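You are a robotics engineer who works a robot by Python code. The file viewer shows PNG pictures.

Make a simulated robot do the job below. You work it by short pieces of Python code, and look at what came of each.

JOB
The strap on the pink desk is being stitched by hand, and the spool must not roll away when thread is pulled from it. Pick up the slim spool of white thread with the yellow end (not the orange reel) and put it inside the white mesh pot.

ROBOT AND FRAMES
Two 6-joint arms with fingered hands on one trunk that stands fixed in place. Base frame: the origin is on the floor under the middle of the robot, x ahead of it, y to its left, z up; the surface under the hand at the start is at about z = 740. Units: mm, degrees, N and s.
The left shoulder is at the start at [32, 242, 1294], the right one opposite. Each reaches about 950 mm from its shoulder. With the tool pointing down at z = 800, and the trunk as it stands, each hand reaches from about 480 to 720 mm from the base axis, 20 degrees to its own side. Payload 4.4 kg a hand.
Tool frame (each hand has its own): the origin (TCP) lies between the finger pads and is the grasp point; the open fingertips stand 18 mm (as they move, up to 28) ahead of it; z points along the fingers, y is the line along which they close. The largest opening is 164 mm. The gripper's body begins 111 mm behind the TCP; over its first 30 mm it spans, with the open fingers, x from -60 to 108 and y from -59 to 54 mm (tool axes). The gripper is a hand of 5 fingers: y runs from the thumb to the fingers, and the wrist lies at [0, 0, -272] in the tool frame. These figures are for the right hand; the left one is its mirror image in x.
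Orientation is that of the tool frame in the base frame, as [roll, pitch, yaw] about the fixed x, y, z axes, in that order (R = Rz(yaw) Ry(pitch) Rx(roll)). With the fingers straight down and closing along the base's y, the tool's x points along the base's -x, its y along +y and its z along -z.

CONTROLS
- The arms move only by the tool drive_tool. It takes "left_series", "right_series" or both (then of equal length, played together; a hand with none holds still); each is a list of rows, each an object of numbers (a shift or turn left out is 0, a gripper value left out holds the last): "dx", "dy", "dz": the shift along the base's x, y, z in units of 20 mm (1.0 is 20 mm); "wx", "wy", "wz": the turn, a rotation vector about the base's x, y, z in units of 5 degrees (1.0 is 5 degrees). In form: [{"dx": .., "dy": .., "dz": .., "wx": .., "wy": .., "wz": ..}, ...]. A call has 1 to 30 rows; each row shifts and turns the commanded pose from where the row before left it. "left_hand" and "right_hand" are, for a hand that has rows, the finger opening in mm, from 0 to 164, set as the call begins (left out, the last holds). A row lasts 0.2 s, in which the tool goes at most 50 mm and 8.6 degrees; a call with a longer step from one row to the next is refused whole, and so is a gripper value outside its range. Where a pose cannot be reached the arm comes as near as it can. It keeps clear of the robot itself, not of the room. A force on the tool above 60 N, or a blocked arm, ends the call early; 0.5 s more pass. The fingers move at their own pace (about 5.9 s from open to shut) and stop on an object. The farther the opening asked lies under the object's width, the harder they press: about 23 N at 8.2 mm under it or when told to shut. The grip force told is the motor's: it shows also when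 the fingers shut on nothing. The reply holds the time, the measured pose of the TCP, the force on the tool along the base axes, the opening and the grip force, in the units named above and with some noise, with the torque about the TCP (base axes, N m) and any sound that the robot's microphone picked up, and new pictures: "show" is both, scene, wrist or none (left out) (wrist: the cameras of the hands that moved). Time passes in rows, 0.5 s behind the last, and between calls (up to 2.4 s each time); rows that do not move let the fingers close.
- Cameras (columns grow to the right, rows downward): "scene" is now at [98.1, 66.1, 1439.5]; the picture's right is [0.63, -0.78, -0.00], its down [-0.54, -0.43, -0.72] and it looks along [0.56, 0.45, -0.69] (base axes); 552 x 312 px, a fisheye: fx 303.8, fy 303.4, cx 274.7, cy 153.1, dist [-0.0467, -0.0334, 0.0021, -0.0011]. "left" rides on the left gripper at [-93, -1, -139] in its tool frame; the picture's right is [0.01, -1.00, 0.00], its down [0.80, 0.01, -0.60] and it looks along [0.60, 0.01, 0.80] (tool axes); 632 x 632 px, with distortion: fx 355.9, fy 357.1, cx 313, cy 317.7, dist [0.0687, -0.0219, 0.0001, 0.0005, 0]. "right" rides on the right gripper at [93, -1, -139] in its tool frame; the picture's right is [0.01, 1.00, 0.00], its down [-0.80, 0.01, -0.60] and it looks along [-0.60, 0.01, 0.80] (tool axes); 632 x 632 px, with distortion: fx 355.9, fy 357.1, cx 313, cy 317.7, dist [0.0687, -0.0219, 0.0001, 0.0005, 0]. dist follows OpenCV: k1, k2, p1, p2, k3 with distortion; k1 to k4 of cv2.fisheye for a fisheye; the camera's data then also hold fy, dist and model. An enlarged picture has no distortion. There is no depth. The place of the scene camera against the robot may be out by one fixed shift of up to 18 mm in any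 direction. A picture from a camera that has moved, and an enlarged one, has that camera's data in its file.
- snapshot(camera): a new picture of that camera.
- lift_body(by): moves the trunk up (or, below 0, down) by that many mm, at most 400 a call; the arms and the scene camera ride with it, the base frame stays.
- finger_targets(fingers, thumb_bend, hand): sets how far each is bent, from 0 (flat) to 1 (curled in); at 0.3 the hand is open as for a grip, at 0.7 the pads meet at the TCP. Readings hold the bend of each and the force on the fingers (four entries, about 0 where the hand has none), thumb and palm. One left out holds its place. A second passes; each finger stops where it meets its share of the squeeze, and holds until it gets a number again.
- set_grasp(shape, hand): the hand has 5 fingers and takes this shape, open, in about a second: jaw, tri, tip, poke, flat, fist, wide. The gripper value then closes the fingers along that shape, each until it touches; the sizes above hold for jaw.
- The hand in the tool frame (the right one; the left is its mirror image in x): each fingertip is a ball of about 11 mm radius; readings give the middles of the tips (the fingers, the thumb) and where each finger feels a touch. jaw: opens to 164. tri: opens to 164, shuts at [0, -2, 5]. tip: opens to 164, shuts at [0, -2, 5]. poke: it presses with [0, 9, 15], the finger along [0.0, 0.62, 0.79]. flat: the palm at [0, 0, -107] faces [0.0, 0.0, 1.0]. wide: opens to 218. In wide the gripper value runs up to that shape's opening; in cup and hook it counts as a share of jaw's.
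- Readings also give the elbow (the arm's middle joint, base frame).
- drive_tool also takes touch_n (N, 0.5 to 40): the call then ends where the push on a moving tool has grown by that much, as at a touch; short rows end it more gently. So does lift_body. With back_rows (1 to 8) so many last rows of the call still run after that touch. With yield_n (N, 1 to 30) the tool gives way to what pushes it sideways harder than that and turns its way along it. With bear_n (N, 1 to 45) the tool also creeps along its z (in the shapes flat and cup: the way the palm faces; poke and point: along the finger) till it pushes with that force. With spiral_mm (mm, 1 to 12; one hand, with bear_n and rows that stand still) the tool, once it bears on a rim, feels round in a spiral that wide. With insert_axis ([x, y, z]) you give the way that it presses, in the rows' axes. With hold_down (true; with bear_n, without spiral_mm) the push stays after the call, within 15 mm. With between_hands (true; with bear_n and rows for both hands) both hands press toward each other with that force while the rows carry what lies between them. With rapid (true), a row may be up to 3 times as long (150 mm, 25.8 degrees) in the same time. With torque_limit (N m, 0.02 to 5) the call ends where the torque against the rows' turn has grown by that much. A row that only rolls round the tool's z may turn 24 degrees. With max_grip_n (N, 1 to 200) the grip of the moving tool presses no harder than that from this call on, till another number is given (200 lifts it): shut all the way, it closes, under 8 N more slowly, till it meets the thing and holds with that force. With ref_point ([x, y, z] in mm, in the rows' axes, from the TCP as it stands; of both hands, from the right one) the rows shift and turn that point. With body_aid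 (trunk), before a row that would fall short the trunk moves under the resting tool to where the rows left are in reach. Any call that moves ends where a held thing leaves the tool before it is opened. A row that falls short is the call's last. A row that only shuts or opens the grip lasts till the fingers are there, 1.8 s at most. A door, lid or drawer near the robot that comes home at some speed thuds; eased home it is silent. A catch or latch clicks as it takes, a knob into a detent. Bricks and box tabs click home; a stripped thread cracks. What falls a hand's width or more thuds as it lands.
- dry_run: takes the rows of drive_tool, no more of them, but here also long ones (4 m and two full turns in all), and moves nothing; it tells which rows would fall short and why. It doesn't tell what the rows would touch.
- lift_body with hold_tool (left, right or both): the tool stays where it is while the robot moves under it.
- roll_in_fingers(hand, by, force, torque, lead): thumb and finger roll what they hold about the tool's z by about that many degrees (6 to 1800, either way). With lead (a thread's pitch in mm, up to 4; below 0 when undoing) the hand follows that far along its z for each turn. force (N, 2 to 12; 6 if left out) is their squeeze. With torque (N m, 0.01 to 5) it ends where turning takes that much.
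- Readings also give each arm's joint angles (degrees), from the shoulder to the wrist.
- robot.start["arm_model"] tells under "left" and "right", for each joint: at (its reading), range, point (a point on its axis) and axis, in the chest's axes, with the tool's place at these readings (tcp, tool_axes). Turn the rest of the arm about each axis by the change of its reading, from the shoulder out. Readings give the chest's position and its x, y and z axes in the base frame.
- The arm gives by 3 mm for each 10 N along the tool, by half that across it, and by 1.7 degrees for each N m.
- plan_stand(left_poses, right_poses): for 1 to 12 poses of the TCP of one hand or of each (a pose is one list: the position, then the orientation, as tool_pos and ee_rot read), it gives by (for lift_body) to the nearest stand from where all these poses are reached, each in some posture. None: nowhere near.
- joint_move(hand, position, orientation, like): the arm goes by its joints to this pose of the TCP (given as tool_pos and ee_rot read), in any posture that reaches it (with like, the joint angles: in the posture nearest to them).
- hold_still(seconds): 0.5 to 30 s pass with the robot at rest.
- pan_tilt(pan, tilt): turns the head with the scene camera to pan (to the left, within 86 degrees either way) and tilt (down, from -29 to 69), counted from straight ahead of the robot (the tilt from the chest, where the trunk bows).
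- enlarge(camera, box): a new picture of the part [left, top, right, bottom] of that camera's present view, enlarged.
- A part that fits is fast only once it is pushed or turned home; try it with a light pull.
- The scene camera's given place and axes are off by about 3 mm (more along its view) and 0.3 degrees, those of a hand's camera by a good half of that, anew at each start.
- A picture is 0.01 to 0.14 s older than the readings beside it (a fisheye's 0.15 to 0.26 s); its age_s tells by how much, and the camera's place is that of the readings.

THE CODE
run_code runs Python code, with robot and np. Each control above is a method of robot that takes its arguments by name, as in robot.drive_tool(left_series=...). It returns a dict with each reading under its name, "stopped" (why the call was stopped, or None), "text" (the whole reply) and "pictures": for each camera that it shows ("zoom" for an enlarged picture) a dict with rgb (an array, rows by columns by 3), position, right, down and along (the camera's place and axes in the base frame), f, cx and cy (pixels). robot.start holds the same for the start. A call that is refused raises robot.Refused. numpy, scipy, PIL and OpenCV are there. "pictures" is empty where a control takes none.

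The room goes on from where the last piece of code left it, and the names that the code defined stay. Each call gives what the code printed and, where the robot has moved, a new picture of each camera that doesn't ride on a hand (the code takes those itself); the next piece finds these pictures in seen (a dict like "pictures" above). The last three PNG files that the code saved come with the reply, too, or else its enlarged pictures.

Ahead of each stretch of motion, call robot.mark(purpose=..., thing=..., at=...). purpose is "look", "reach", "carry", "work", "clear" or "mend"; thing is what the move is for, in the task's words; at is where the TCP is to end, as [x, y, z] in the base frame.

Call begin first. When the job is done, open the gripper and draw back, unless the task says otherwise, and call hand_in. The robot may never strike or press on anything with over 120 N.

Request:
begin()

```text
The code runs in /workdir/runs/start0.
time_s: 0.0
left_tool_pos: [432.1, 520.0, 1107.3]
left_ee_rot: [-179.7, -0.1, 180.0]
left_ft_force: [-1.1, -0.3, 0.1]
left_wrist_torque: [0.01, 0.05, -0.02]
left_finger_gap: 163.7
left_gripper_force: 0.0
left_shape: jaw
left_bend: [0.3, 0.3]
left_finger forces: [0.0, 0.0, 0.0, 0.0, 0.0, 0.0]
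left_fingertips: [[-42.9, 92.8, 5.7], [-13.8, 93.0, 6.2], [14.0, 93.1, 6.3], [43.6, 93.3, 6.2], [-0.1, -96.6, 3.0]]
left_joint angles: [25.1, 78.9, 0.0, 99.8, -95.4, 114.1, -71.7]
left_elbow: [130.4, 583.2, 1252.5]
right_tool_pos: [651.3, 16.1, 1066.9]
right_ee_rot: [-179.8, -0.2, 179.9]
right_ft_force: [-0.5, 0.4, -0.2]
right_wrist_torque: [-0.01, 0.02, 0.0]
right_finger_gap: 164.0
right_gripper_force: 0.1
right_shape: jaw
right_bend: [0.3, 0.3]
right_finger forces: [0.0, 0.0, 0.1, 0.0, 0.1, 0.1]
right_fingertips: [[42.9, 92.6, 7.3], [14.0, 93.3, 6.9], [-13.7, 92.2, 7.0], [-43.0, 93.0, 6.6], [0.0, -95.6, 3.7]]
right_joint angles: [77.1, -4.8, 0.0, 46.1, 12.3, -116.3, -62.4]
right_elbow: [369.9, -127.0, 1223.1]
trunk travel left (down, up): [-544.0, 197.0]
chest position: [12.1, 5.2, 1291.5]
chest axes: [[0.9998, -0.0003, -0.0176], [0.0002, 1.0, -0.0042], [0.0176, 0.0042, 0.9998]]
head pan, tilt: [38.9, 43.4]
at 0 s; pictures: scene
```

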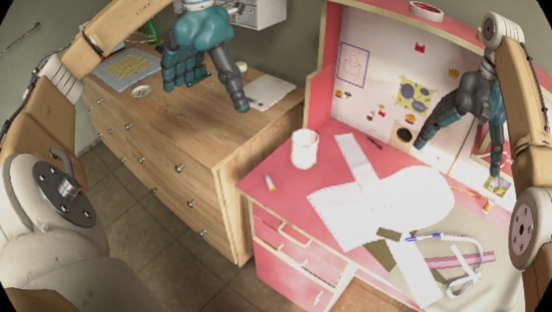

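```python
from PIL import Image
import cv2
print(robot.start.keys())
print(robot.start['arm_model'])
p=robot.start['pictures']['scene']
print({k:v for k,v in p.items() if k!='rgb'})
def save(p,name,s=1):
    im=Image.fromarray(p['rgb'])
    if s!=1: im=im.resize((int(im.width*s),int(im.height*s)),Image.LANCZOS)
    im.save(name)
r=robot.snapshot(camera='left'); L0=r['pictures']['left']; save(L0,'l0.png')
r=robot.snapshot(camera='right'); R0=r['pictures']['right']; save(R0,'r0.png')
r=robot.enlarge(camera='scene',box=[230,110,350,210]); Z0=r['pictures']['zoom']; save(Z0,'z0.png')
print({k:v for k,v in Z0.items() if k!='rgb'},Z0['rgb'].shape)
print({k:v for k,v in L0.items() if k!='rgb'})
```

```text
dict_keys(['stopped', 'text', 'time_s', 'left_tool_pos', 'left_ee_rot', 'left_ft_force', 'left_wrist_torque', 'left_finger_gap', 'left_gripper_force', 'left_shape', 'left_bend', 'left_finger forces', 'left_fingertips', 'left_joint angles', 'left_elbow', 'right_tool_pos', 'right_ee_rot', 'right_ft_force', 'right_wrist_torque', 'right_finger_gap', 'right_gripper_force', 'right_shape', 'right_bend', 'right_finger forces', 'right_fingertips', 'right_joint angles', 'right_elbow', 'trunk travel left (down, up)', 'chest position', 'chest axes', 'head pan, tilt', 'pictures', 'arm_model'])
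{'left': {'at': [25.06, 78.91, 0.0, 99.79, -95.41, 114.12, -71.68], 'range': [[-66.0, 170.0], [-23.0, 147.0], [0.0, 0.0], [2.0, 144.0], [-164.0, 164.0], [-115.0, 115.0], [-172.0, 172.0]], 'point': [[11.3, 165.0, 1.8], [20.3, 236.3, 4.1], [41.7, 339.1, -11.2], [119.4, 575.0, -34.3], [219.6, 573.5, 8.2], [409.6, 509.2, 103.4], [410.9, 509.5, 48.4]], 'axis': [[0.0021, -0.9541, -0.2995], [0.9032, -0.1268, 0.4102], [0.0, 0.0, 0.0], [0.3791, -0.213, -0.9005], [-0.8558, 0.2896, -0.4287], [0.3148, 0.9491, 0.0128], [-0.025, -0.0052, 0.9997]], 'slides': [False, False, False, False, False, False, False], 'tcp': [416.4, 510.6, -168.5], 'tool_axes': [[-0.9997, 0.0007, -0.025], [0.0005, 1.0, 0.0052], [0.025, 0.0052, -0.9997]]}, 'right': {'at': [77.14, -4.81, 0.0, 46.07, 12.29, -116.29, -62.37], 'range': [[-66.0, 170.0], [-23.0, 147.0], [0.0, 0.0], [2.0, 144.0], [-164.0, 164.0], [-115.0, 115.0], [-172.0, 172.0]], 'point': [[11.3, -175.9, 0.3], [31.9, -243.0, 16.0], [128.0, -211.4, -15.9], [359.0, -128.8, -61.4], [456.4, -85.3, -39.6], [630.4, 6.1, 63.4], [631.7, 6.5, 8.4]], 'axis': [[-0.0019, -0.9566, 0.2915], [-0.2163, -0.2842, -0.9341], [0.0, 0.0, 0.0], [0.364, -0.9112, 0.193], [0.7843, 0.4116, 0.4642], [0.4625, -0.8866, 0.0046], [0.0232, 0.0069, -0.9997]], 'slides': [False, False, False, False, False, False, False], 'tcp': [636.8, 8.0, -208.5], 'tool_axes': [[-0.9997, 0.0013, -0.0232], [0.0012, 1.0, 0.007], [0.0232, 0.0069, -0.9997]]}}
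{'position': array([  98.1,   66.1, 1439.5]), 'right': array([ 0.6279, -0.7783, -0.0009]), 'down': array([-0.5399, -0.4347, -0.7208]), 'along': array([ 0.5606,  0.4531, -0.6931]), 'f': 303.8, 'cx': 274.7, 'cy': 153.1, 'fy': 303.4, 'dist': array([-0.0467, -0.0334,  0.0021, -0.0011]), 'model': 'fisheye', 'age_s': 0.228}
{'position': array([  98.1,   66.1, 1439.5]), 'right': array([ 0.6279, -0.7783, -0.0009]), 'down': array([-0.5399, -0.4347, -0.7208]), 'along': array([ 0.5606,  0.4531, -0.6931]), 'f': 1352.6, 'cx': 203.6, 'cy': 243.0, 'age_s': 0.228} (552, 552, 3)
{'position': array([ 525.5,  519.9, 1246.4]), 'right': array([-0.0129, -0.9999,  0.003 ]), 'down': array([-0.8006,  0.0122,  0.5991]), 'along': array([-0.5991,  0.0054, -0.8007]), 'f': 355.9, 'cx': 313.0, 'cy': 317.7, 'fy': 357.1, 'dist': array([ 0.0687, -0.0219,  0.0001,  0.0005,  0.    ]), 'model': 'radial', 'age_s': 0.115}
at 0 s; pictures: l0.png, r0.png, z0.png
```

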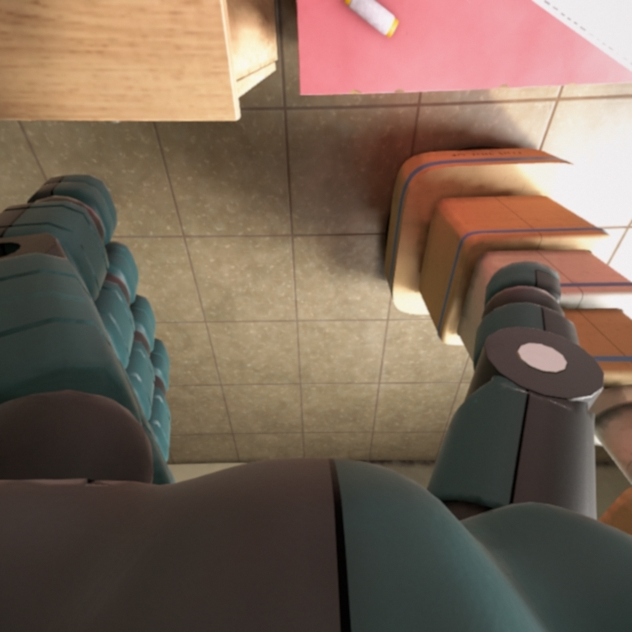

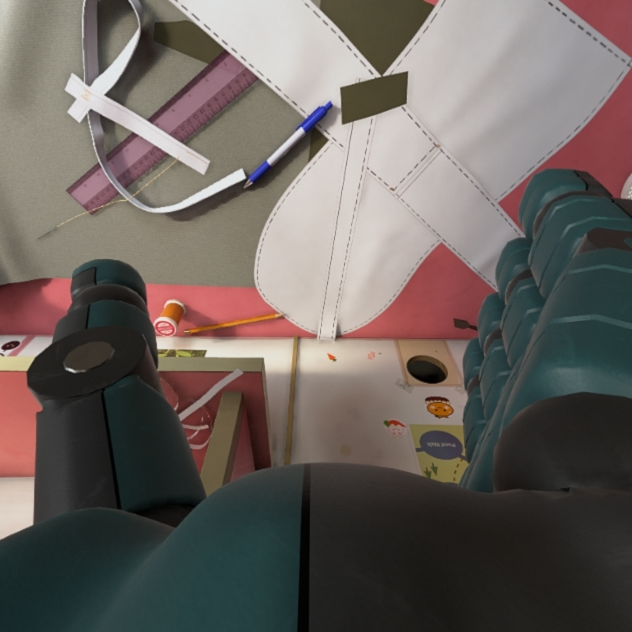

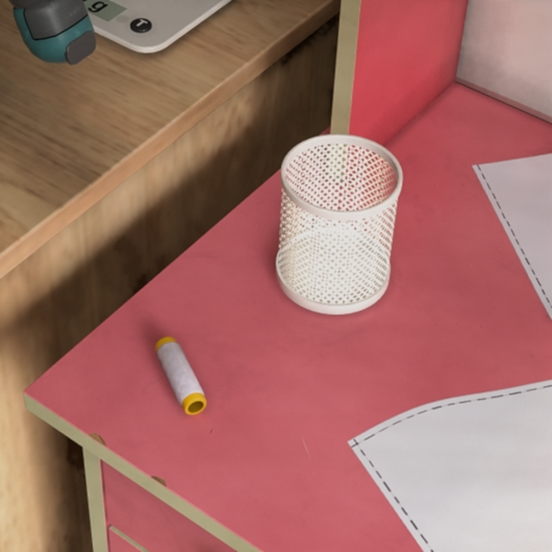

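```python
def ray(p,u,v):
    fx=p['f']; fy=p.get('fy',fx)
    K=np.array([[fx,0,p['cx']],[0,fy,p['cy']],[0,0,1.]])
    pt=np.array([[[u,v]]],float)
    if 'dist' in p and p.get('model')=='fisheye':
        x,y=cv2.fisheye.undistortPoints(pt,K,np.array(p['dist'],float))[0,0]
    elif 'dist' in p:
        x,y=cv2.undistortPoints(pt,K,np.array(p['dist'],float))[0,0]
    else:
        x,y=(u-p['cx'])/fx,(v-p['cy'])/fy
    d=x*np.array(p['right'])+y*np.array(p['down'])+np.array(p['along'])
    return np.array(p['position'],float),d/np.linalg.norm(d)
def onz(p,u,v,z):
    o,d=ray(p,u,v); return o+d*(z-o[2])/d[2]
def tri(*rs):
    A=np.zeros((3,3));b=np.zeros(3)
    for o,d in rs:
        M=np.eye(3)-np.outer(d,d);A+=M;b+=M@o
    X=np.linalg.solve(A,b)
    return X,[np.linalg.norm(np.cross(X-o,d)) for o,d in rs]
def proj(p,X):
    X=np.atleast_2d(np.array(X,float))-np.array(p['position'])
    c=np.stack([X@np.array(p['right']),X@np.array(p['down']),X@np.array(p['along'])],1)
    fx=p['f']; fy=p.get('fy',fx)
    K=np.array([[fx,0,p['cx']],[0,fy,p['cy']],[0,0,1.]])
    if 'dist' in p and p.get('model')=='fisheye':
        return cv2.fisheye.projectPoints(c[:,None,:],np.zeros(3),np.zeros(3),K,np.array(p['dist'],float))[0][:,0]
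    return cv2.projectPoints(c[:,None,:],np.zeros(3),np.zeros(3),K,np.array(p.get('dist',np.zeros(5)),float))[0][:,0]
r=robot.enlarge(camera='scene',box=[245,158,297,210]); Z1=r['pictures']['zoom']; save(Z1,'z1.png')
r=robot.enlarge(camera='scene',box=[279,122,331,174]); Z2=r['pictures']['zoom']; save(Z2,'z2.png')
r=robot.enlarge(camera='left',box=[285,0,415,130]); Z3=r['pictures']['zoom']; save(Z3,'z3.png')
for Z in (Z1,Z2,Z3): print({k:v for k,v in Z.items() if k!='rgb'},Z['rgb'].shape)
```

```text
{'position': array([  98.1,   66.1, 1439.5]), 'right': array([ 0.6279, -0.7783, -0.0009]), 'down': array([-0.5399, -0.4347, -0.7208]), 'along': array([ 0.5606,  0.4531, -0.6931]), 'f': 2059.2, 'cx': 301.5, 'cy': 62.6, 'age_s': 0.228} (552, 552, 3)
{'position': array([  98.1,   66.1, 1439.5]), 'right': array([ 0.6279, -0.7783, -0.0009]), 'down': array([-0.5399, -0.4347, -0.7208]), 'along': array([ 0.5606,  0.4531, -0.6931]), 'f': 2059.2, 'cx': 66.9, 'cy': 311.5, 'age_s': 0.228} (552, 552, 3)
{'position': array([ 525.5,  519.9, 1246.4]), 'right': array([-0.0129, -0.9999,  0.003 ]), 'down': array([-0.8006,  0.0122,  0.5991]), 'along': array([-0.5991,  0.0054, -0.8007]), 'f': 1764.8, 'cx': 136.8, 'cy': 1523.2, 'age_s': 0.115} (632, 632, 3)
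at 0 s; pictures: z1.png, z2.png, z3.png
```

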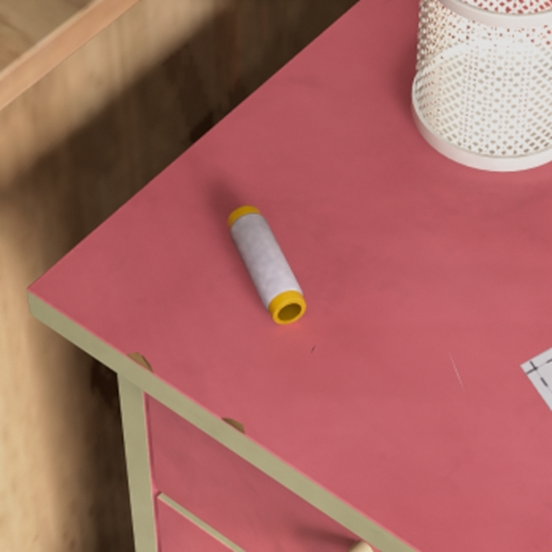

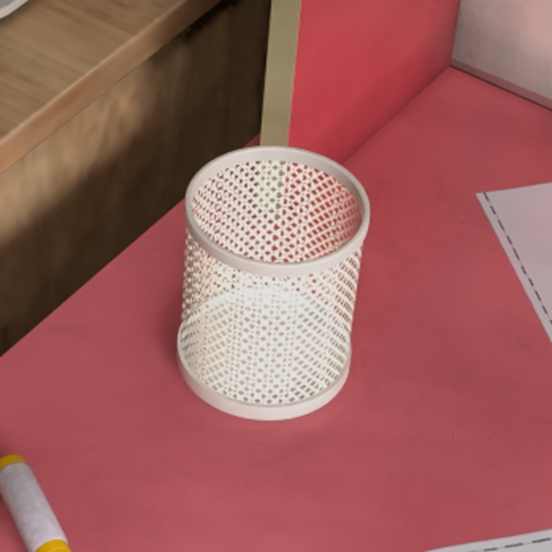

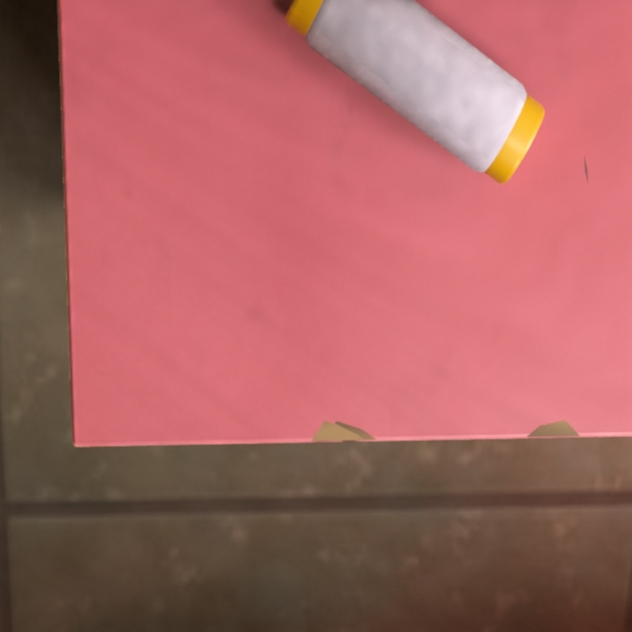

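```python
np.set_printoptions(precision=1,suppress=True)
pairs={'corner':((27,289),(75,445)),'scratch':((313.5,348),(586,170)),'chip1':((135,352),(325,422)),'chip2':((238,419),(568,421)),'spoolend':((289,310),(524,144))}
for k,(a,b) in pairs.items():
    print(k,tri(ray(Z1,*a),ray(Z3,*b)), onz(Z1,*a,740), onz(Z3,*b,740))
S0=robot.start['pictures']['scene']
r=robot.enlarge(camera='scene',box=[300,170,420,290]); Z4=r['pictures']['zoom']; save(Z4,'z4.png',1.5)
r=robot.enlarge(camera='right',box=[320,0,632,312]); Z5=r['pictures']['zoom']; save(Z5,'z5.png',1.5)
save(S0,'s0.png',2.5)
```

```text
corner (array([478.7, 533.1, 733.3]), [np.float64(1.8892529398567837), np.float64(1.8892529398568665)]) [476.3 527.2 740. ] [478.  534.2 740. ]
scratch (array([531.9, 413.1, 733.6]), [np.float64(2.2792107660631937), np.float64(2.27921076606336)]) [529.8 408.6 740. ] [530.1 416.  740. ]
chip1 (array([482.5, 471.3, 733.8]), [np.float64(1.519151758460489), np.float64(1.519151758460665)]) [480.2 466.7 740. ] [482. 473. 740.]
chip2 (array([482. , 412.1, 736.8]), [np.float64(1.144331348629061), np.float64(1.1443313486289335)]) [481.1 409.8 740. ] [481.4 413.6 740. ]
spoolend (array([536.3, 429.8, 742.4]), [np.float64(1.875658117585503), np.float64(1.8756581175857234)]) [539.4 430.  740. ] [535.  430.7 740. ]
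at 0 s; pictures: z4.png, z5.png, s0.png
```

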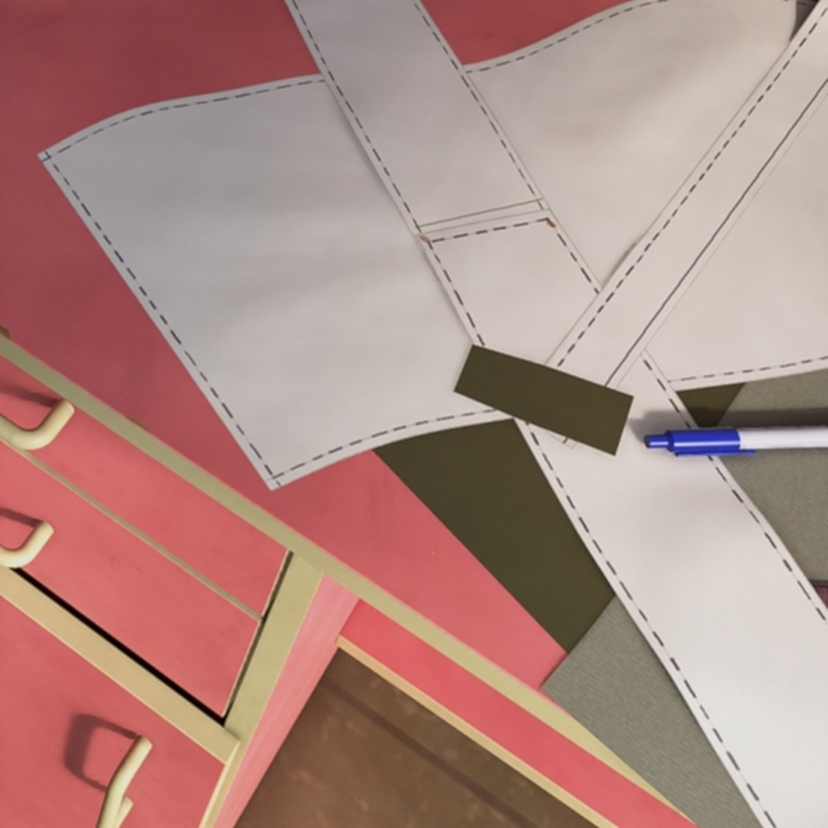

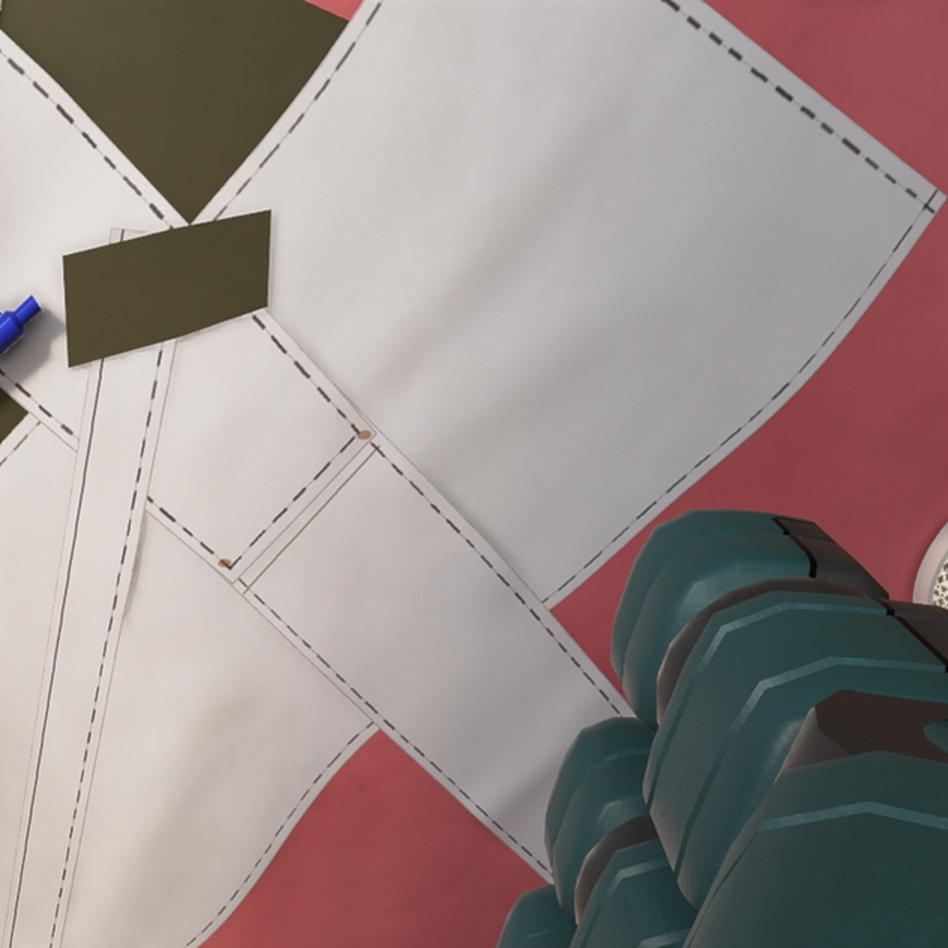

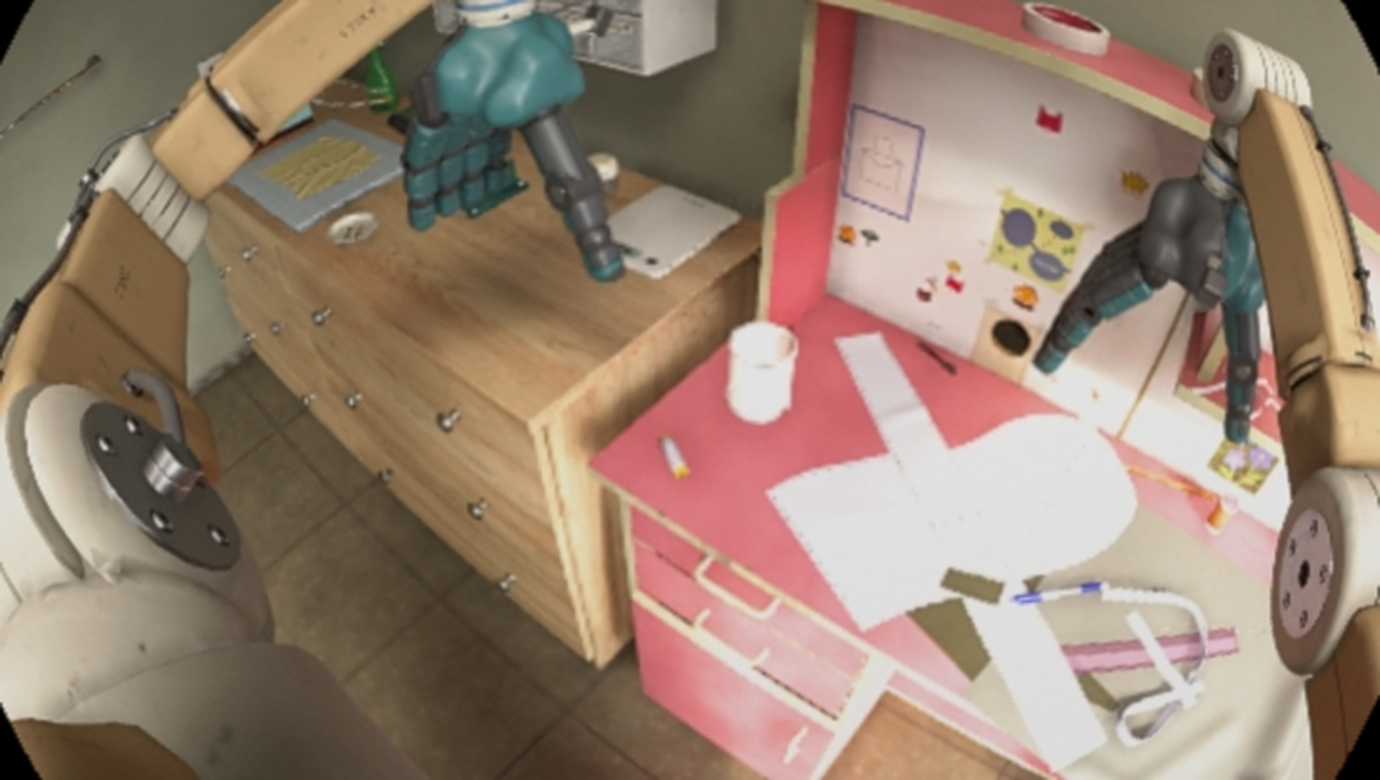

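```python
from scipy.optimize import least_squares
pr={'g1':((474,344),(268,307)),'g2':((454,390),(271,210)),'g3':((615,455),(63,256)),'g4':((633,396),(69,367)),'b1':((425,238),(363,435)),'b2':((551,223),(224,563)),'cor':((38,156),(946,197))}
def sc(a): return ((a[0]+.5)/1.5-.5,(a[1]+.5)/1.5-.5)
obs=[]
for k,(a,b) in pr.items():
    ra,rb=ray(Z4,*sc(a)),ray(Z5,*sc(b)); print(k,tri(ra,rb)); obs.append((ra,rb,1.5))
for k,(a,b) in pairs.items():
    if k!='spoolend': obs.append((ray(Z1,*a),ray(Z3,*b),0))
def res(x):
    out=[]
    for (o,d),(o2,d2),dz in obs:
        z=x[3]+dz; o=o+x[:3]
        out+=list((o+d*(z-o[2])/d[2]-(o2+d2*(z-o2[2])/d2[2]))[:2])
    return out+list(x[:3]/10)
s=least_squares(res,[0,0,0,738]); print(s.x,np.array(s.fun))
off=s.x[:3]; zt=s.x[3]
def sh(p):
    q=dict(p); q['position']=np.array(p['position'])+off; return q
for z in (zt+9,):
    a=onz(sh(Z1),289,310,z); b=onz(sh(Z1),243.5,219,z); print(a,b,(a+b)/2,np.linalg.norm(a-b),np.degrees(np.arctan2(*(b-a)[[1,0]])))
    print(onz(Z3,524,144,z), np.linalg.norm(onz(Z3,478,171,z)-onz(Z3,525,88,z)))
# pot
rim=[(185,200),(200,170),(235,151),(275,146),(320,154),(355,178),(370,212),(360,245),(330,264)]
def fitcirc(P,pts,z):
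    X=np.array([onz(P,u,v,z)[:2] for u,v in pts])
    f=least_squares(lambda c:np.linalg.norm(X-c[:2],axis=1)-c[2],[*X.mean(0),40]); return f.x,np.abs(f.fun).max()
base=[(178,360),(190,388),(225,412),(270,420),(310,413),(340,392),(351,368)]
print('base',fitcirc(sh(Z2),base,zt))
for h in (80,90,95,100,105,110): print(h,fitcirc(sh(Z2),rim[:7],zt+h))
# dresser corner
print('dresser',tri(ray(sh(S0),531/2.5,420/2.5),ray(L0,236,120)))
```

```text
g1 (array([606.4, 110.5, 754.8]), [np.float64(4.845785561789061), np.float64(4.845785561789088)])
g2 (array([578.6, 107.5, 753.4]), [np.float64(4.5738919248300824), np.float64(4.573891924830065)])
g3 (array([592.7,  38.4, 753.5]), [np.float64(5.005689994883399), np.float64(5.005689994883391)])
g4 (array([626.3,  42.6, 753.9]), [np.float64(4.81630033688253), np.float64(4.8163003368825406)])
b1 (array([646.7, 153.2, 755.7]), [np.float64(3.705499709680582), np.float64(3.705499709680547)])
b2 (array([693.5, 108.3, 756.7]), [np.float64(3.840928012976681), np.float64(3.840928012976637)])
cor (array([572.2, 332.7, 751.1]), [np.float64(3.4655345482308424), np.float64(3.4655345482310027)])
[  4.2  11.6 -10.  740.2] [ 1.7 -0.6  2.   0.2  2.7  0.9  1.9  1.2  1.3  0.4  0.8  1.2 -0.4 -2.6
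 -2.9 -2.2 -2.4 -0.8 -3.1 -0.5 -1.7  2.7  0.4  1.2 -1. ]
[531.6 431.5 749.2] [558.9 479.7 749.2] [545.2 455.6 749.2] 55.43573400945782 60.40553293809906
[534.8 432.3 749.2] 16.802477480419583
base (array([694.1, 436.4,  40.9]), np.float64(0.2347284965564853))
80 (array([709. , 445.8,  41.5]), np.float64(0.4842335653617198))
90 (array([699.1, 439.8,  40.9]), np.float64(0.4762861748790215))
95 (array([694.1, 436.8,  40.5]), np.float64(0.47231247958339395))
100 (array([689.1, 433.7,  40.2]), np.float64(0.46833878443651145))
105 (array([684.1, 430.7,  39.8]), np.float64(0.4643650890516682))
110 (array([679.2, 427.7,  39.5]), np.float64(0.4603913938446169))
dresser (array([459.4, 606.1, 782. ]), [np.float64(1.0660699993362037), np.float64(1.0660699993360747)])
at 0 s; pictures: none, as the robot has not moved
```

```python
r=robot.enlarge(camera='scene',box=[145,0,265,120]); H1=r['pictures']['zoom']; save(H1,'h1.png',1.5)
r=robot.enlarge(camera='scene',box=[395,45,535,185]); H2=r['pictures']['zoom']; save(H2,'h2.png',1.5)
r=robot.enlarge(camera='scene',box=[190,0,400,210]); H3=r['pictures']['zoom']; save(H3,'h3.png',1.8)
from scipy.spatial.transform import Rotation as Rot
def Rm(e): return Rot.from_euler('xyz',e,degrees=True)
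st=robot.start
def row(dp,rv): return dict(dx=dp[0]/20,dy=dp[1]/20,dz=dp[2]/20,wx=rv[0]/5,wy=rv[1]/5,wz=rv[2]/5)
p0=np.array(st['left_tool_pos'])
for yaw in (60,-120):
  for yaw2 in (0,-30,-60,30):
    rows=[row(np.array([547,456,830])-p0,[0,0,yaw]),row([0,0,-70],[0,0,0]),row([0,0,120],[0,0,0]),row([148,-19,0],[0,0,yaw2]),row([0,0,-25],[0,0,0])]
    print(yaw,yaw2,robot.dry_run(left_series=rows)['text'])
```

```text
60 0 left hand would fall short: row 4, 5 (row 4: the arm is stretched; short by 13.0 mm and 0.0 degrees; the last pose is in reach with the trunk moved by -100.0 mm; with body_aid the robot looks for a place from which the rows are in reach)
left fingertips at the last pose, as now bent (base frame): [[634.0, 519.0, 851.0], [619.0, 494.0, 851.0], [605.0, 470.0, 851.0], [591.0, 445.0, 851.0], [777.0, 387.0, 854.0]]
60 -30 left hand would fall short: row 4, 5 (row 4: the arm is stretched; short by 14.0 mm and 2.0 degrees; the last pose is in reach with the trunk moved by -100.0 mm; with body_aid the robot looks for a place from which the rows are in reach)
left fingertips at the last pose, as now bent (base frame): [[684.0, 538.0, 851.0], [658.0, 523.0, 851.0], [634.0, 509.0, 851.0], [609.0, 495.0, 851.0], [741.0, 351.0, 854.0]]
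60 -60 left hand would fall short: row 4, 5 (row 4: the arm is stretched; short by 15.0 mm and 6.0 degrees; the last pose is in reach with the trunk moved by -100.0 mm; with body_aid the robot looks for a place from which the rows are in reach)
left fingertips at the last pose, as now bent (base frame): [[736.0, 528.0, 851.0], [707.0, 529.0, 851.0], [679.0, 529.0, 851.0], [650.0, 529.0, 851.0], [693.0, 339.0, 854.0]]
60 30 left hand would fall short: row 4, 5 (row 4: the arm is stretched; short by 14.0 mm and 3.0 degrees; the last pose is in reach with the trunk moved by -100.0 mm; with body_aid the robot looks for a place from which the rows are in reach)
left fingertips at the last pose, as now bent (base frame): [[600.0, 479.0, 851.0], [600.0, 450.0, 851.0], [600.0, 422.0, 851.0], [600.0, 393.0, 851.0], [790.0, 435.0, 854.0]]
-120 0 left hand would fall short: row 1, 2, 3, 4, 5 (row 1: joint 6 at its end (1 is at the shoulder); short by 85.0 mm and 33.0 degrees; the last pose is in reach with the trunk moved by -100.0 mm; with body_aid the robot looks for a place from which the rows are in reach)
left fingertips at the last pose, as now bent (base frame): [[752.0, 352.0, 851.0], [766.0, 377.0, 851.0], [780.0, 401.0, 851.0], [795.0, 426.0, 851.0], [609.0, 484.0, 854.0]]
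-120 -30 left hand would fall short: row 1, 2, 3, 4, 5 (row 1: joint 6 at its end (1 is at the shoulder); short by 85.0 mm and 33.0 degrees; the last pose is in reach with the trunk moved by -100.0 mm; with body_aid the robot looks for a place from which the rows are in reach)
left fingertips at the last pose, as now bent (base frame): [[702.0, 333.0, 851.0], [727.0, 348.0, 851.0], [751.0, 362.0, 851.0], [776.0, 376.0, 851.0], [644.0, 520.0, 854.0]]
-120 -60 left hand would fall short: row 1, 2, 3, 4, 5 (row 1: joint 6 at its end (1 is at the shoulder); short by 85.0 mm and 33.0 degrees; the last pose is in reach with the trunk moved by -100.0 mm; with body_aid the robot looks for a place from which the rows are in reach)
left fingertips at the last pose, as now bent (base frame): [[650.0, 343.0, 851.0], [679.0, 343.0, 851.0], [707.0, 343.0, 851.0], [736.0, 343.0, 851.0], [693.0, 533.0, 854.0]]
-120 30 left hand would fall short: row 1, 2, 3, 4, 5 (row 1: joint 6 at its end (1 is at the shoulder); short by 85.0 mm and 33.0 degrees; the last pose is in reach with the trunk moved by -100.0 mm; with body_aid the robot looks for a place from which the rows are in reach)
left fingertips at the last pose, as now bent (base frame): [[786.0, 392.0, 851.0], [786.0, 421.0, 851.0], [786.0, 449.0, 851.0], [786.0, 478.0, 851.0], [596.0, 436.0, 854.0]]
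at 0 s; pictures: scene, h1.png, h2.png, h3.png
```

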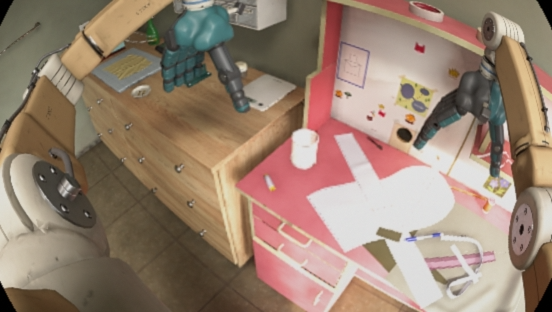

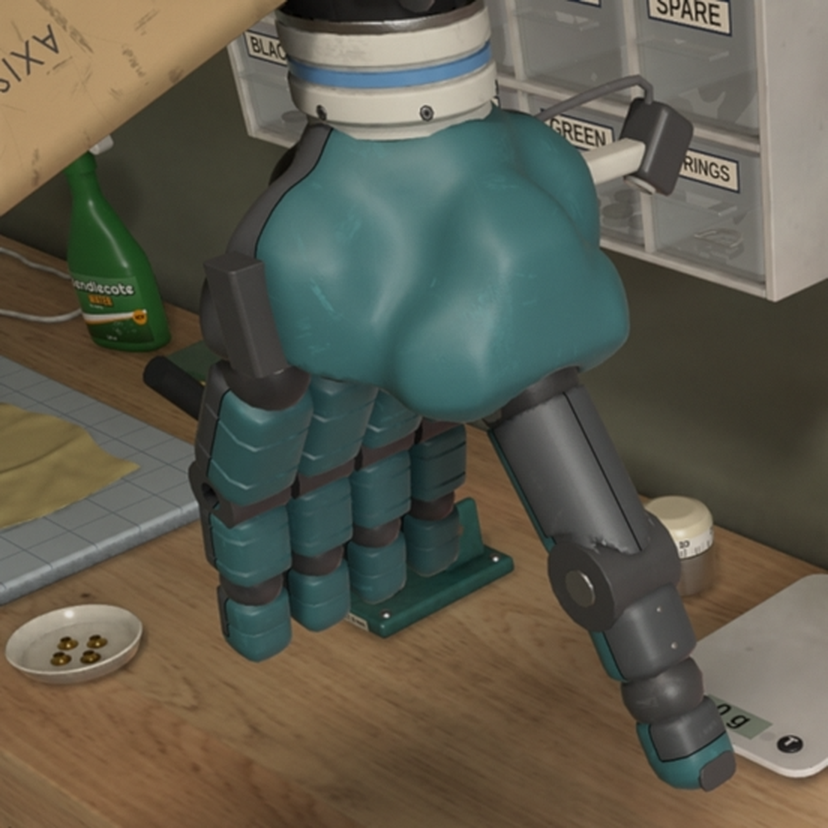

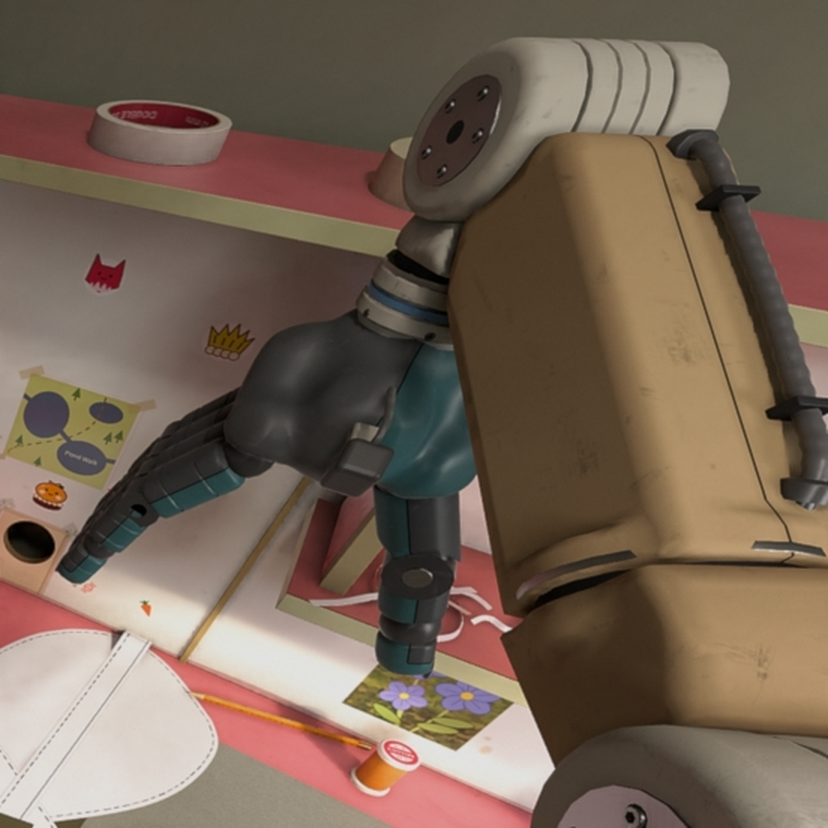

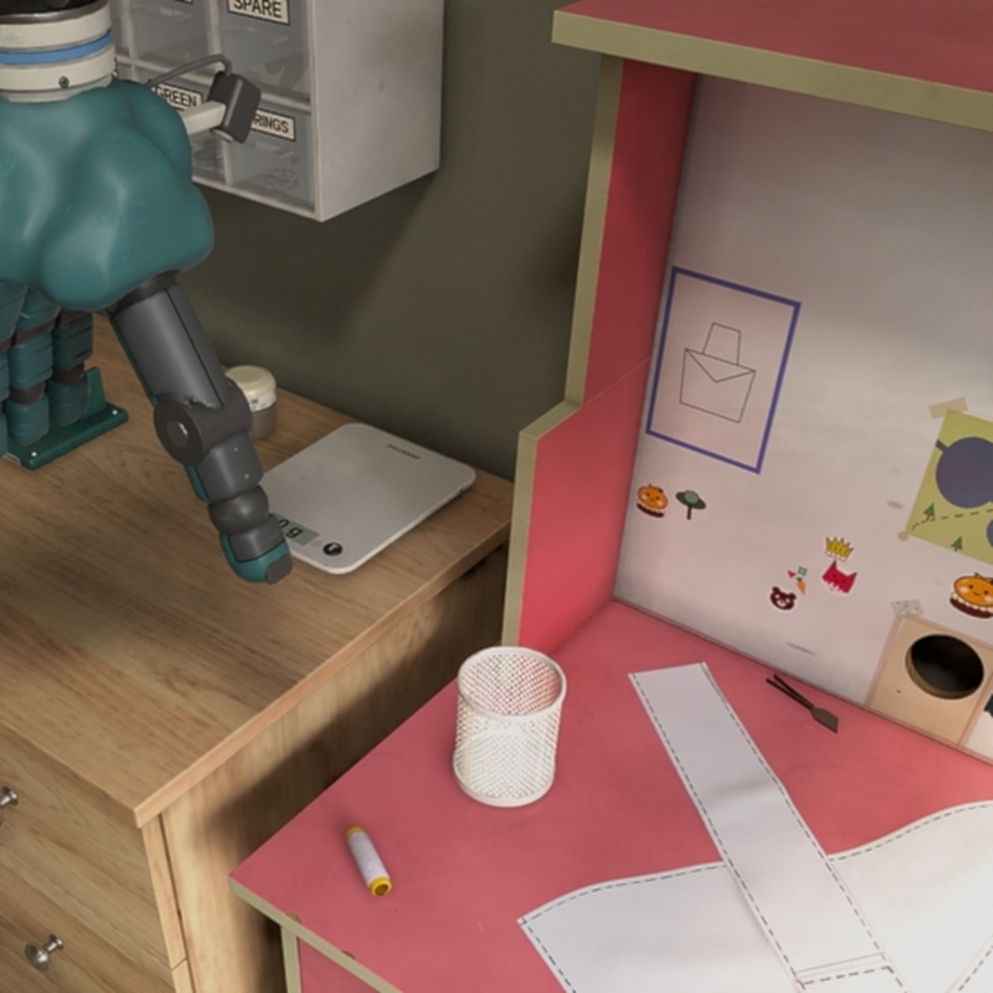

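```python
def ony(p,u,v,y):
    o,d=ray(p,u,v); return o+d*(y-o[1])/d[1]
P=sh(H3)
for k,(u,v) in {'panel low top':(520,434),'panel step':(566,400),'panel up top':(601,57),'shelf corner top':(554,11),'shelf corner bot':(553,42)}.items():
    print(k,ony(P,u/1.8,v/1.8,536))
print('back corner',onz(P,614/1.8,598/1.8,740))
print('desk edge',onz(P,230/1.8,875/1.8,740),onz(P,455/1.8,680/1.8,740))
print('dresser',tri(ray(P,134/1.8,809/1.8),ray(L0,236,120)))
for yaw,yaw2,lean in [(60,0,10),(60,0,20),(60,-30,10),(60,-30,20),(60,-45,15)]:
    R1=Rot.from_rotvec([0,0,yaw],degrees=True)
    az=np.radians(yaw+yaw2)
    R2=Rot.from_rotvec(lean*np.array([np.sin(az),-np.cos(az),0]),degrees=True)*Rot.from_rotvec([0,0,yaw+yaw2],degrees=True)
    rows=[row(np.array([547,456,830])-p0,[0,0,yaw]),row([0,0,-70],[0,0,0]),row([0,0,120],[0,0,0]),row([148,-19,0],(R2*R1.inv()).as_rotvec(degrees=True)),row([0,0,-25],[0,0,0])]
    print(yaw,yaw2,lean,robot.dry_run(left_series=rows)['text'])
print(robot.plan_stand(left_poses=[[547,456,760,180,0,240],[695,437,880,180,0,240],[695,437,850,180,0,240]]))
```

```text
panel low top [835.5 536.  944. ]
panel step [902.  536.  945.8]
panel up top [ 898.3  536.  1199.4]
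shelf corner top [ 834.2  536.  1237.7]
shelf corner bot [ 836.1  536.  1220.2]
back corner [947.3 487.1 740. ]
desk edge [476.8 531.6 740. ] [758.5 533.4 740. ]
dresser (array([458. , 607.8, 776.1]), [np.float64(0.20701277626592643), np.float64(0.20701277626594167)])
60 0 10 every row is in reach
left fingertips at the last pose, as now bent (base frame): [[634.0, 520.0, 858.0], [620.0, 495.0, 853.0], [606.0, 471.0, 848.0], [592.0, 446.0, 843.0], [777.0, 387.0, 854.0]]
60 0 20 left hand would fall short: row 4, 5 (row 4: joint 4 at its end (1 is at the shoulder); short by 52.0 mm and 7.0 degrees; another posture of the arm reaches the last pose; with body_aid the robot looks for a place from which the rows are in reach)
left fingertips at the last pose, as now bent (base frame): [[634.0, 519.0, 866.0], [620.0, 495.0, 856.0], [607.0, 473.0, 846.0], [593.0, 449.0, 836.0], [777.0, 388.0, 854.0]]
60 -30 10 every row is in reach
left fingertips at the last pose, as now bent (base frame): [[684.0, 538.0, 858.0], [659.0, 524.0, 853.0], [635.0, 510.0, 848.0], [611.0, 495.0, 843.0], [742.0, 352.0, 854.0]]
60 -30 20 every row is in reach
left fingertips at the last pose, as now bent (base frame): [[683.0, 537.0, 866.0], [660.0, 524.0, 856.0], [637.0, 511.0, 846.0], [613.0, 497.0, 836.0], [742.0, 352.0, 854.0]]
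60 -45 15 every row is in reach
left fingertips at the last pose, as now bent (base frame): [[710.0, 536.0, 862.0], [683.0, 529.0, 855.0], [657.0, 522.0, 847.0], [630.0, 515.0, 840.0], [718.0, 342.0, 854.0]]
{'stopped': None, 'text': 'by: None', 'by': None, 'pictures': {}}
at 0 s; pictures: scene
```

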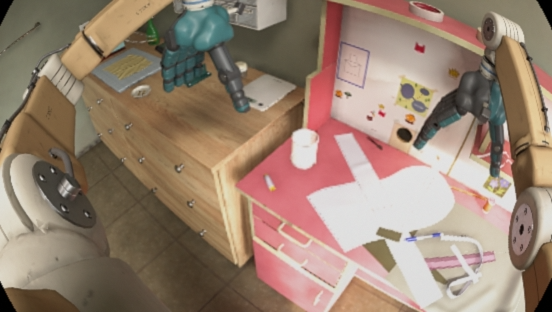

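```python
Rdown=Rm([180,0,180])
def Rz(a): return Rot.from_rotvec([0,0,a],degrees=True)
def ease(t): return t*t*(3-2*t)
def bez(P,s):
    P=[np.array(p,float) for p in P]
    while len(P)>1: P=[a+(b-a)*s for a,b in zip(P[:-1],P[1:])]
    return P[0]
def path(P,Ra,Rb,n,r0=0.,r1=1.):
    rv=(Rb*Ra.inv()).as_rotvec(degrees=True); rows=[]
    f=lambda t: ease(np.clip((t-r0)/(r1-r0),0,1))
    for i in range(n):
        a,b=i/n,(i+1)/n
        rows.append({k:float(v) for k,v in row(bez(P,ease(b))-bez(P,ease(a)),rv*(f(b)-f(a))).items()})
    return rows
def rep(r):
    for k in ('stopped','time_s','left_tool_pos','left_ee_rot','left_ft_force','left_finger_gap','left_gripper_force','left_bend','left_finger forces','left_fingertips','left_joint angles'): print(k,r.get(k))
hov=np.array([547,456,812.])
rows=path([p0,[530,465,960],hov],Rm(st['left_ee_rot']),Rz(60)*Rdown,20,0,0.9)
d=robot.dry_run(left_series=rows); print(d['text'])
if d['text'].startswith('every row'):
    robot.mark(purpose='reach',thing='slim spool of white thread with the yellow end',at=[547,456,763])
    r=robot.drive_tool(left_series=rows,left_hand=40,show='wrist'); print(r['text'])
    L1=r['pictures']['left']; save(L1,'l1.png',1.5)
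```

```text
left hand would fall short: row 4 (row 4: joint 5 at its end (1 is at the shoulder); short by 8.0 mm and 2.0 degrees; another posture of the arm reaches the last pose; with body_aid the robot looks for a place from which the rows are in reach)
left fingertips at the last pose, as now bent (base frame): [[486.0, 539.0, 808.0], [471.0, 514.0, 808.0], [457.0, 489.0, 808.0], [443.0, 464.0, 808.0], [629.0, 406.0, 811.0]]
at 0 s; pictures: scene
```

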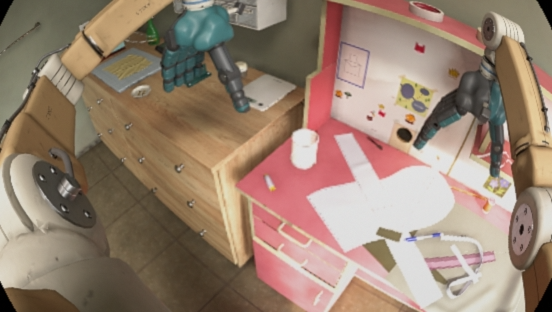

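```python
for mid in ([490,488,960],[470,500,950],[500,470,950],[510,500,950],[450,510,930]):
    rows=path([p0,mid,hov],Rm(st['left_ee_rot']),Rz(60)*Rdown,20,0,0.9)
    print(mid,robot.dry_run(left_series=rows)['text'].split('\n')[0])
def Rrel(yaw,phi): # hand leaned toward its thumb side by phi
    return Rz(yaw)*Rot.from_rotvec([phi,0,0],degrees=True)*Rdown
Rg=Rz(60)*Rdown
for yaw,phi in [(60,-7),(60,-10),(80,-6),(0,12),(0,16),(-15,10),(-15,14),(-30,10),(-30,14)]:
    rows=[row(hov-p0,[0,0,60]),row([0,0,-50],[0,0,0]),row([20,0,120],[0,0,0]),row([128,-19,0],(Rrel(yaw,phi)*Rg.inv()).as_rotvec(degrees=True)),row([0,0,-28],[0,0,0])]
    print(yaw,phi,robot.dry_run(left_series=rows)['text'])
```

```text
[490, 488, 960] every row is in reach
[470, 500, 950] every row is in reach
[500, 470, 950] every row is in reach
[510, 500, 950] every row is in reach
[450, 510, 930] every row is in reach
60 -7 every row is in reach
left fingertips at the last pose, as now bent (base frame): [[635.0, 519.0, 838.0], [621.0, 493.0, 838.0], [607.0, 469.0, 838.0], [592.0, 444.0, 838.0], [776.0, 387.0, 865.0]]
60 -10 every row is in reach
left fingertips at the last pose, as now bent (base frame): [[636.0, 518.0, 834.0], [621.0, 493.0, 834.0], [607.0, 469.0, 834.0], [593.0, 444.0, 834.0], [776.0, 387.0, 870.0]]
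80 -6 every row is in reach
left fingertips at the last pose, as now bent (base frame): [[610.0, 494.0, 840.0], [605.0, 465.0, 840.0], [600.0, 438.0, 840.0], [595.0, 409.0, 840.0], [788.0, 419.0, 863.0]]
0 12 left hand would fall short: row 4, 5 (row 4: joint 4 at its end (1 is at the shoulder); short by 42.0 mm and 19.0 degrees; the last pose is in reach with the trunk moved by -50.0 mm; with body_aid the robot looks for a place from which the rows are in reach)
left fingertips at the last pose, as now bent (base frame): [[736.0, 528.0, 869.0], [707.0, 528.0, 869.0], [679.0, 528.0, 869.0], [650.0, 528.0, 869.0], [693.0, 341.0, 833.0]]
0 16 left hand would fall short: row 4, 5 (row 4: joint 4 at its end (1 is at the shoulder); short by 58.0 mm and 27.0 degrees; the last pose is in reach with the trunk moved by -50.0 mm; with body_aid the robot looks for a place from which the rows are in reach)
left fingertips at the last pose, as now bent (base frame): [[736.0, 527.0, 876.0], [707.0, 527.0, 876.0], [679.0, 527.0, 876.0], [650.0, 527.0, 876.0], [693.0, 343.0, 827.0]]
-15 10 left hand would fall short: row 4, 5 (row 4: joint 4 at its end (1 is at the shoulder); short by 16.0 mm and 9.0 degrees; another posture of the arm reaches the last pose; with body_aid the robot looks for a place from which the rows are in reach)
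left fingertips at the last pose, as now bent (base frame): [[758.0, 514.0, 866.0], [730.0, 521.0, 866.0], [703.0, 529.0, 866.0], [675.0, 536.0, 866.0], [668.0, 344.0, 836.0]]
-15 14 left hand would fall short: row 4, 5 (row 4: joint 4 at its end (1 is at the shoulder); short by 45.0 mm and 26.0 degrees; another posture of the arm reaches the last pose; with body_aid the robot looks for a place from which the rows are in reach)
left fingertips at the last pose, as now bent (base frame): [[758.0, 513.0, 872.0], [730.0, 520.0, 872.0], [703.0, 528.0, 872.0], [675.0, 535.0, 872.0], [668.0, 345.0, 830.0]]
-30 10 every row is in reach
left fingertips at the last pose, as now bent (base frame): [[776.0, 494.0, 866.0], [751.0, 509.0, 866.0], [727.0, 523.0, 866.0], [702.0, 537.0, 866.0], [645.0, 353.0, 836.0]]
-30 14 left hand would fall short: row 4, 5 (row 4: joint 4 at its end (1 is at the shoulder); short by 33.0 mm and 23.0 degrees; another posture of the arm reaches the last pose; with body_aid the robot looks for a place from which the rows are in reach)
left fingertips at the last pose, as now bent (base frame): [[776.0, 493.0, 872.0], [751.0, 508.0, 872.0], [727.0, 522.0, 872.0], [701.0, 536.0, 872.0], [646.0, 355.0, 830.0]]
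at 0 s; pictures: scene
```

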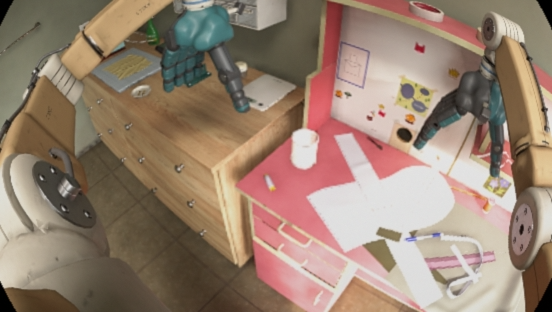

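```python
AM=st['arm_model']['left']
def fk(q,rd=st):
    C=np.array(rd['chest axes']).T; c=np.array(rd['chest position'])
    R=np.eye(3);t=np.zeros(3);pts=[]
    for i in range(7):
        p=np.array(AM['point'][i]);a=np.array(AM['axis'][i])
        pts.append(c+C@(R@p+t))
        Ri=Rot.from_rotvec(a*np.radians(q[i]-AM['at'][i])).as_matrix()
        t=R@(p-Ri@p)+t; R=R@Ri
    return c+C@(R@np.array(AM['tcp'])+t), C@R@np.array(AM['tool_axes']).T, pts
q0=np.array(st['left_joint angles'])
print(fk(q0)[0],fk(q0)[2][3],st['left_elbow'])
def ik(p,R,q):
    idx=[0,1,3,4,5,6]
    def f(x):
        qq=np.zeros(7);qq[idx]=x;a,b,_=fk(qq)
        return np.r_[a-p,5*Rot.from_matrix(b@R.as_matrix().T).as_rotvec(degrees=True),0.001*(x-q[idx])]
    s=least_squares(f,q[idx]);qq=np.zeros(7);qq[idx]=s.x;return qq,np.linalg.norm(s.fun)
def follow(P,Ra,Rb,q,n=8,pr=True):
    rv=(Rb*Ra.inv()).as_rotvec()
    for s_ in np.linspace(0,1,n+1)[1:]:
        q,e=ik(bez(P,s_),Rot.from_rotvec(rv*s_)*Ra,q)
        if pr: print('  ',q,round(e,1),fk(q)[2][3])
    return q,e
qg,_=follow([p0,[547,456,763]],Rdown,Rg,q0)
for yaw,phi in [(60,-7),(60,-10),(-30,10)]:
    print(yaw,phi); follow([[547,456,763],[547,456,900],[620,445,890],[695,437,870]],Rg,Rrel(yaw,phi),qg)
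```

```text
[ 425.8  514.7 1113.8] [ 131.1  580.  1252.7] [130.4, 583.2, 1252.5]
   [  25.3   69.7    0.    97.2 -105.5  115.6  -67. ] 0.0 [ 151.5  563.2 1202.6]
   [  24.6   62.9    0.    95.7 -113.3  115.2  -61.6] 0.0 [ 161.8  545.9 1165.4]
   [  24.2   56.4    0.    93.1 -121.   114.   -57.1] 0.0 [ 170.9  525.1 1131.7]
   [  24.    50.2    0.    89.5 -128.5  112.   -53. ] 0.0 [ 179.   502.1 1102.9]
   [  24.3   44.6    0.    84.7 -135.3  108.8  -48.9] 0.0 [ 187.2  478.1 1079.5]
   [  25.    39.6    0.    78.8 -141.3  104.6  -44.8] 0.0 [ 196.3  454.1 1061.9]
   [  26.4   35.2    0.    71.5 -146.3   99.4  -40.3] 0.0 [ 207.7  430.7 1050.2]
   [  28.7   31.3    0.    62.3 -150.5   92.9  -35.7] 0.0 [ 222.8  408.3 1045.1]
60 -7
   [  28.9   34.     0.    68.6 -147.3   98.3  -33.3] 0.0 [ 221.8  422.  1054. ]
   [  30.6   35.6    0.    70.6 -145.3  101.3  -32. ] 0.0 [ 229.3  428.6 1065.2]
   [  33.2   36.2    0.    69.7 -144.5  102.4  -31.9] 0.0 [ 241.9  428.8 1076.4]
   [  36.5   36.     0.    66.4 -144.9  102.   -32.6] 0.0 [ 257.8  423.7 1087.8]
   [  40.3   35.1    0.    60.9 -146.   100.1  -34.2] 0.0 [ 276.3  414.4 1100.5]
   [  44.8   33.8    0.    53.1 -147.6   96.7  -36.4] 0.0 [ 297.3  401.7 1116.5]
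   [  50.6   32.4    0.    41.9 -149.4   91.3  -39.5] 0.0 [ 321.6  385.5 1140. ]
   [  60.8   30.9    0.    21.2 -151.4   81.2  -45. ] 0.0 [ 355.8  360.8 1189.7]
60 -10
   [  28.6   34.1    0.    68.9 -146.9   98.1  -33.2] 0.0 [ 220.2  423.1 1053.6]
   [  30.1   35.9    0.    71.3 -144.5  100.7  -31.8] 0.0 [ 226.2  430.9 1064.5]
   [  32.4   36.7    0.    70.7 -143.3  101.5  -31.5] 0.0 [ 237.3  432.3 1075.3]
   [  35.4   36.6    0.    67.8 -143.2  100.9  -32.2] 0.0 [ 251.8  428.3 1085.7]
   [  38.9   35.9    0.    62.8 -144.    98.9  -33.7] 0.0 [ 268.9  420.2 1096.9]
   [  42.9   34.7    0.    55.8 -145.2   95.6  -35.8] 0.0 [ 288.3  408.8 1110.6]
   [  48.    33.3    0.    46.  -146.6   90.7  -38.8] 0.0 [ 310.6  394.3 1129.9]
   [  55.4   31.9    0.    31.  -147.9   83.2  -43.2] 0.0 [ 338.6  375.2 1163. ]
-30 10
   [  29.6   32.9    0.    68.3 -150.2   99.4  -44.5] 0.0 [ 226.3  416.  1053. ]
   [  31.8   33.5    0.    70.3 -151.   103.4  -54.6] 0.0 [ 237.2  416.7 1062.6]
   [  34.7   33.2    0.    69.7 -152.8  105.2  -65.7] 0.0 [ 252.   411.7 1072.2]
   [  38.    32.3    0.    66.9 -155.4  105.1  -77.5] 0.0 [ 268.7  402.5 1082.2]
   [  41.5   30.9    0.    62.2 -158.3  103.1  -89.7] 0.0 [ 286.4  390.4 1093.3]
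   [  45.5   29.3    0.    55.5 -161.2   99.4 -102. ] 0.0 [ 304.9  376.4 1107. ]
   [  50.2   27.8    0.    46.4 -163.7   93.9 -114.5] 0.0 [ 324.9  360.9 1126. ]
   [  56.7   26.5    0.    33.  -165.8   85.6 -127.2] 0.0 [ 348.5  342.6 1156.6]
at 0 s; pictures: none, as the robot has not moved
```

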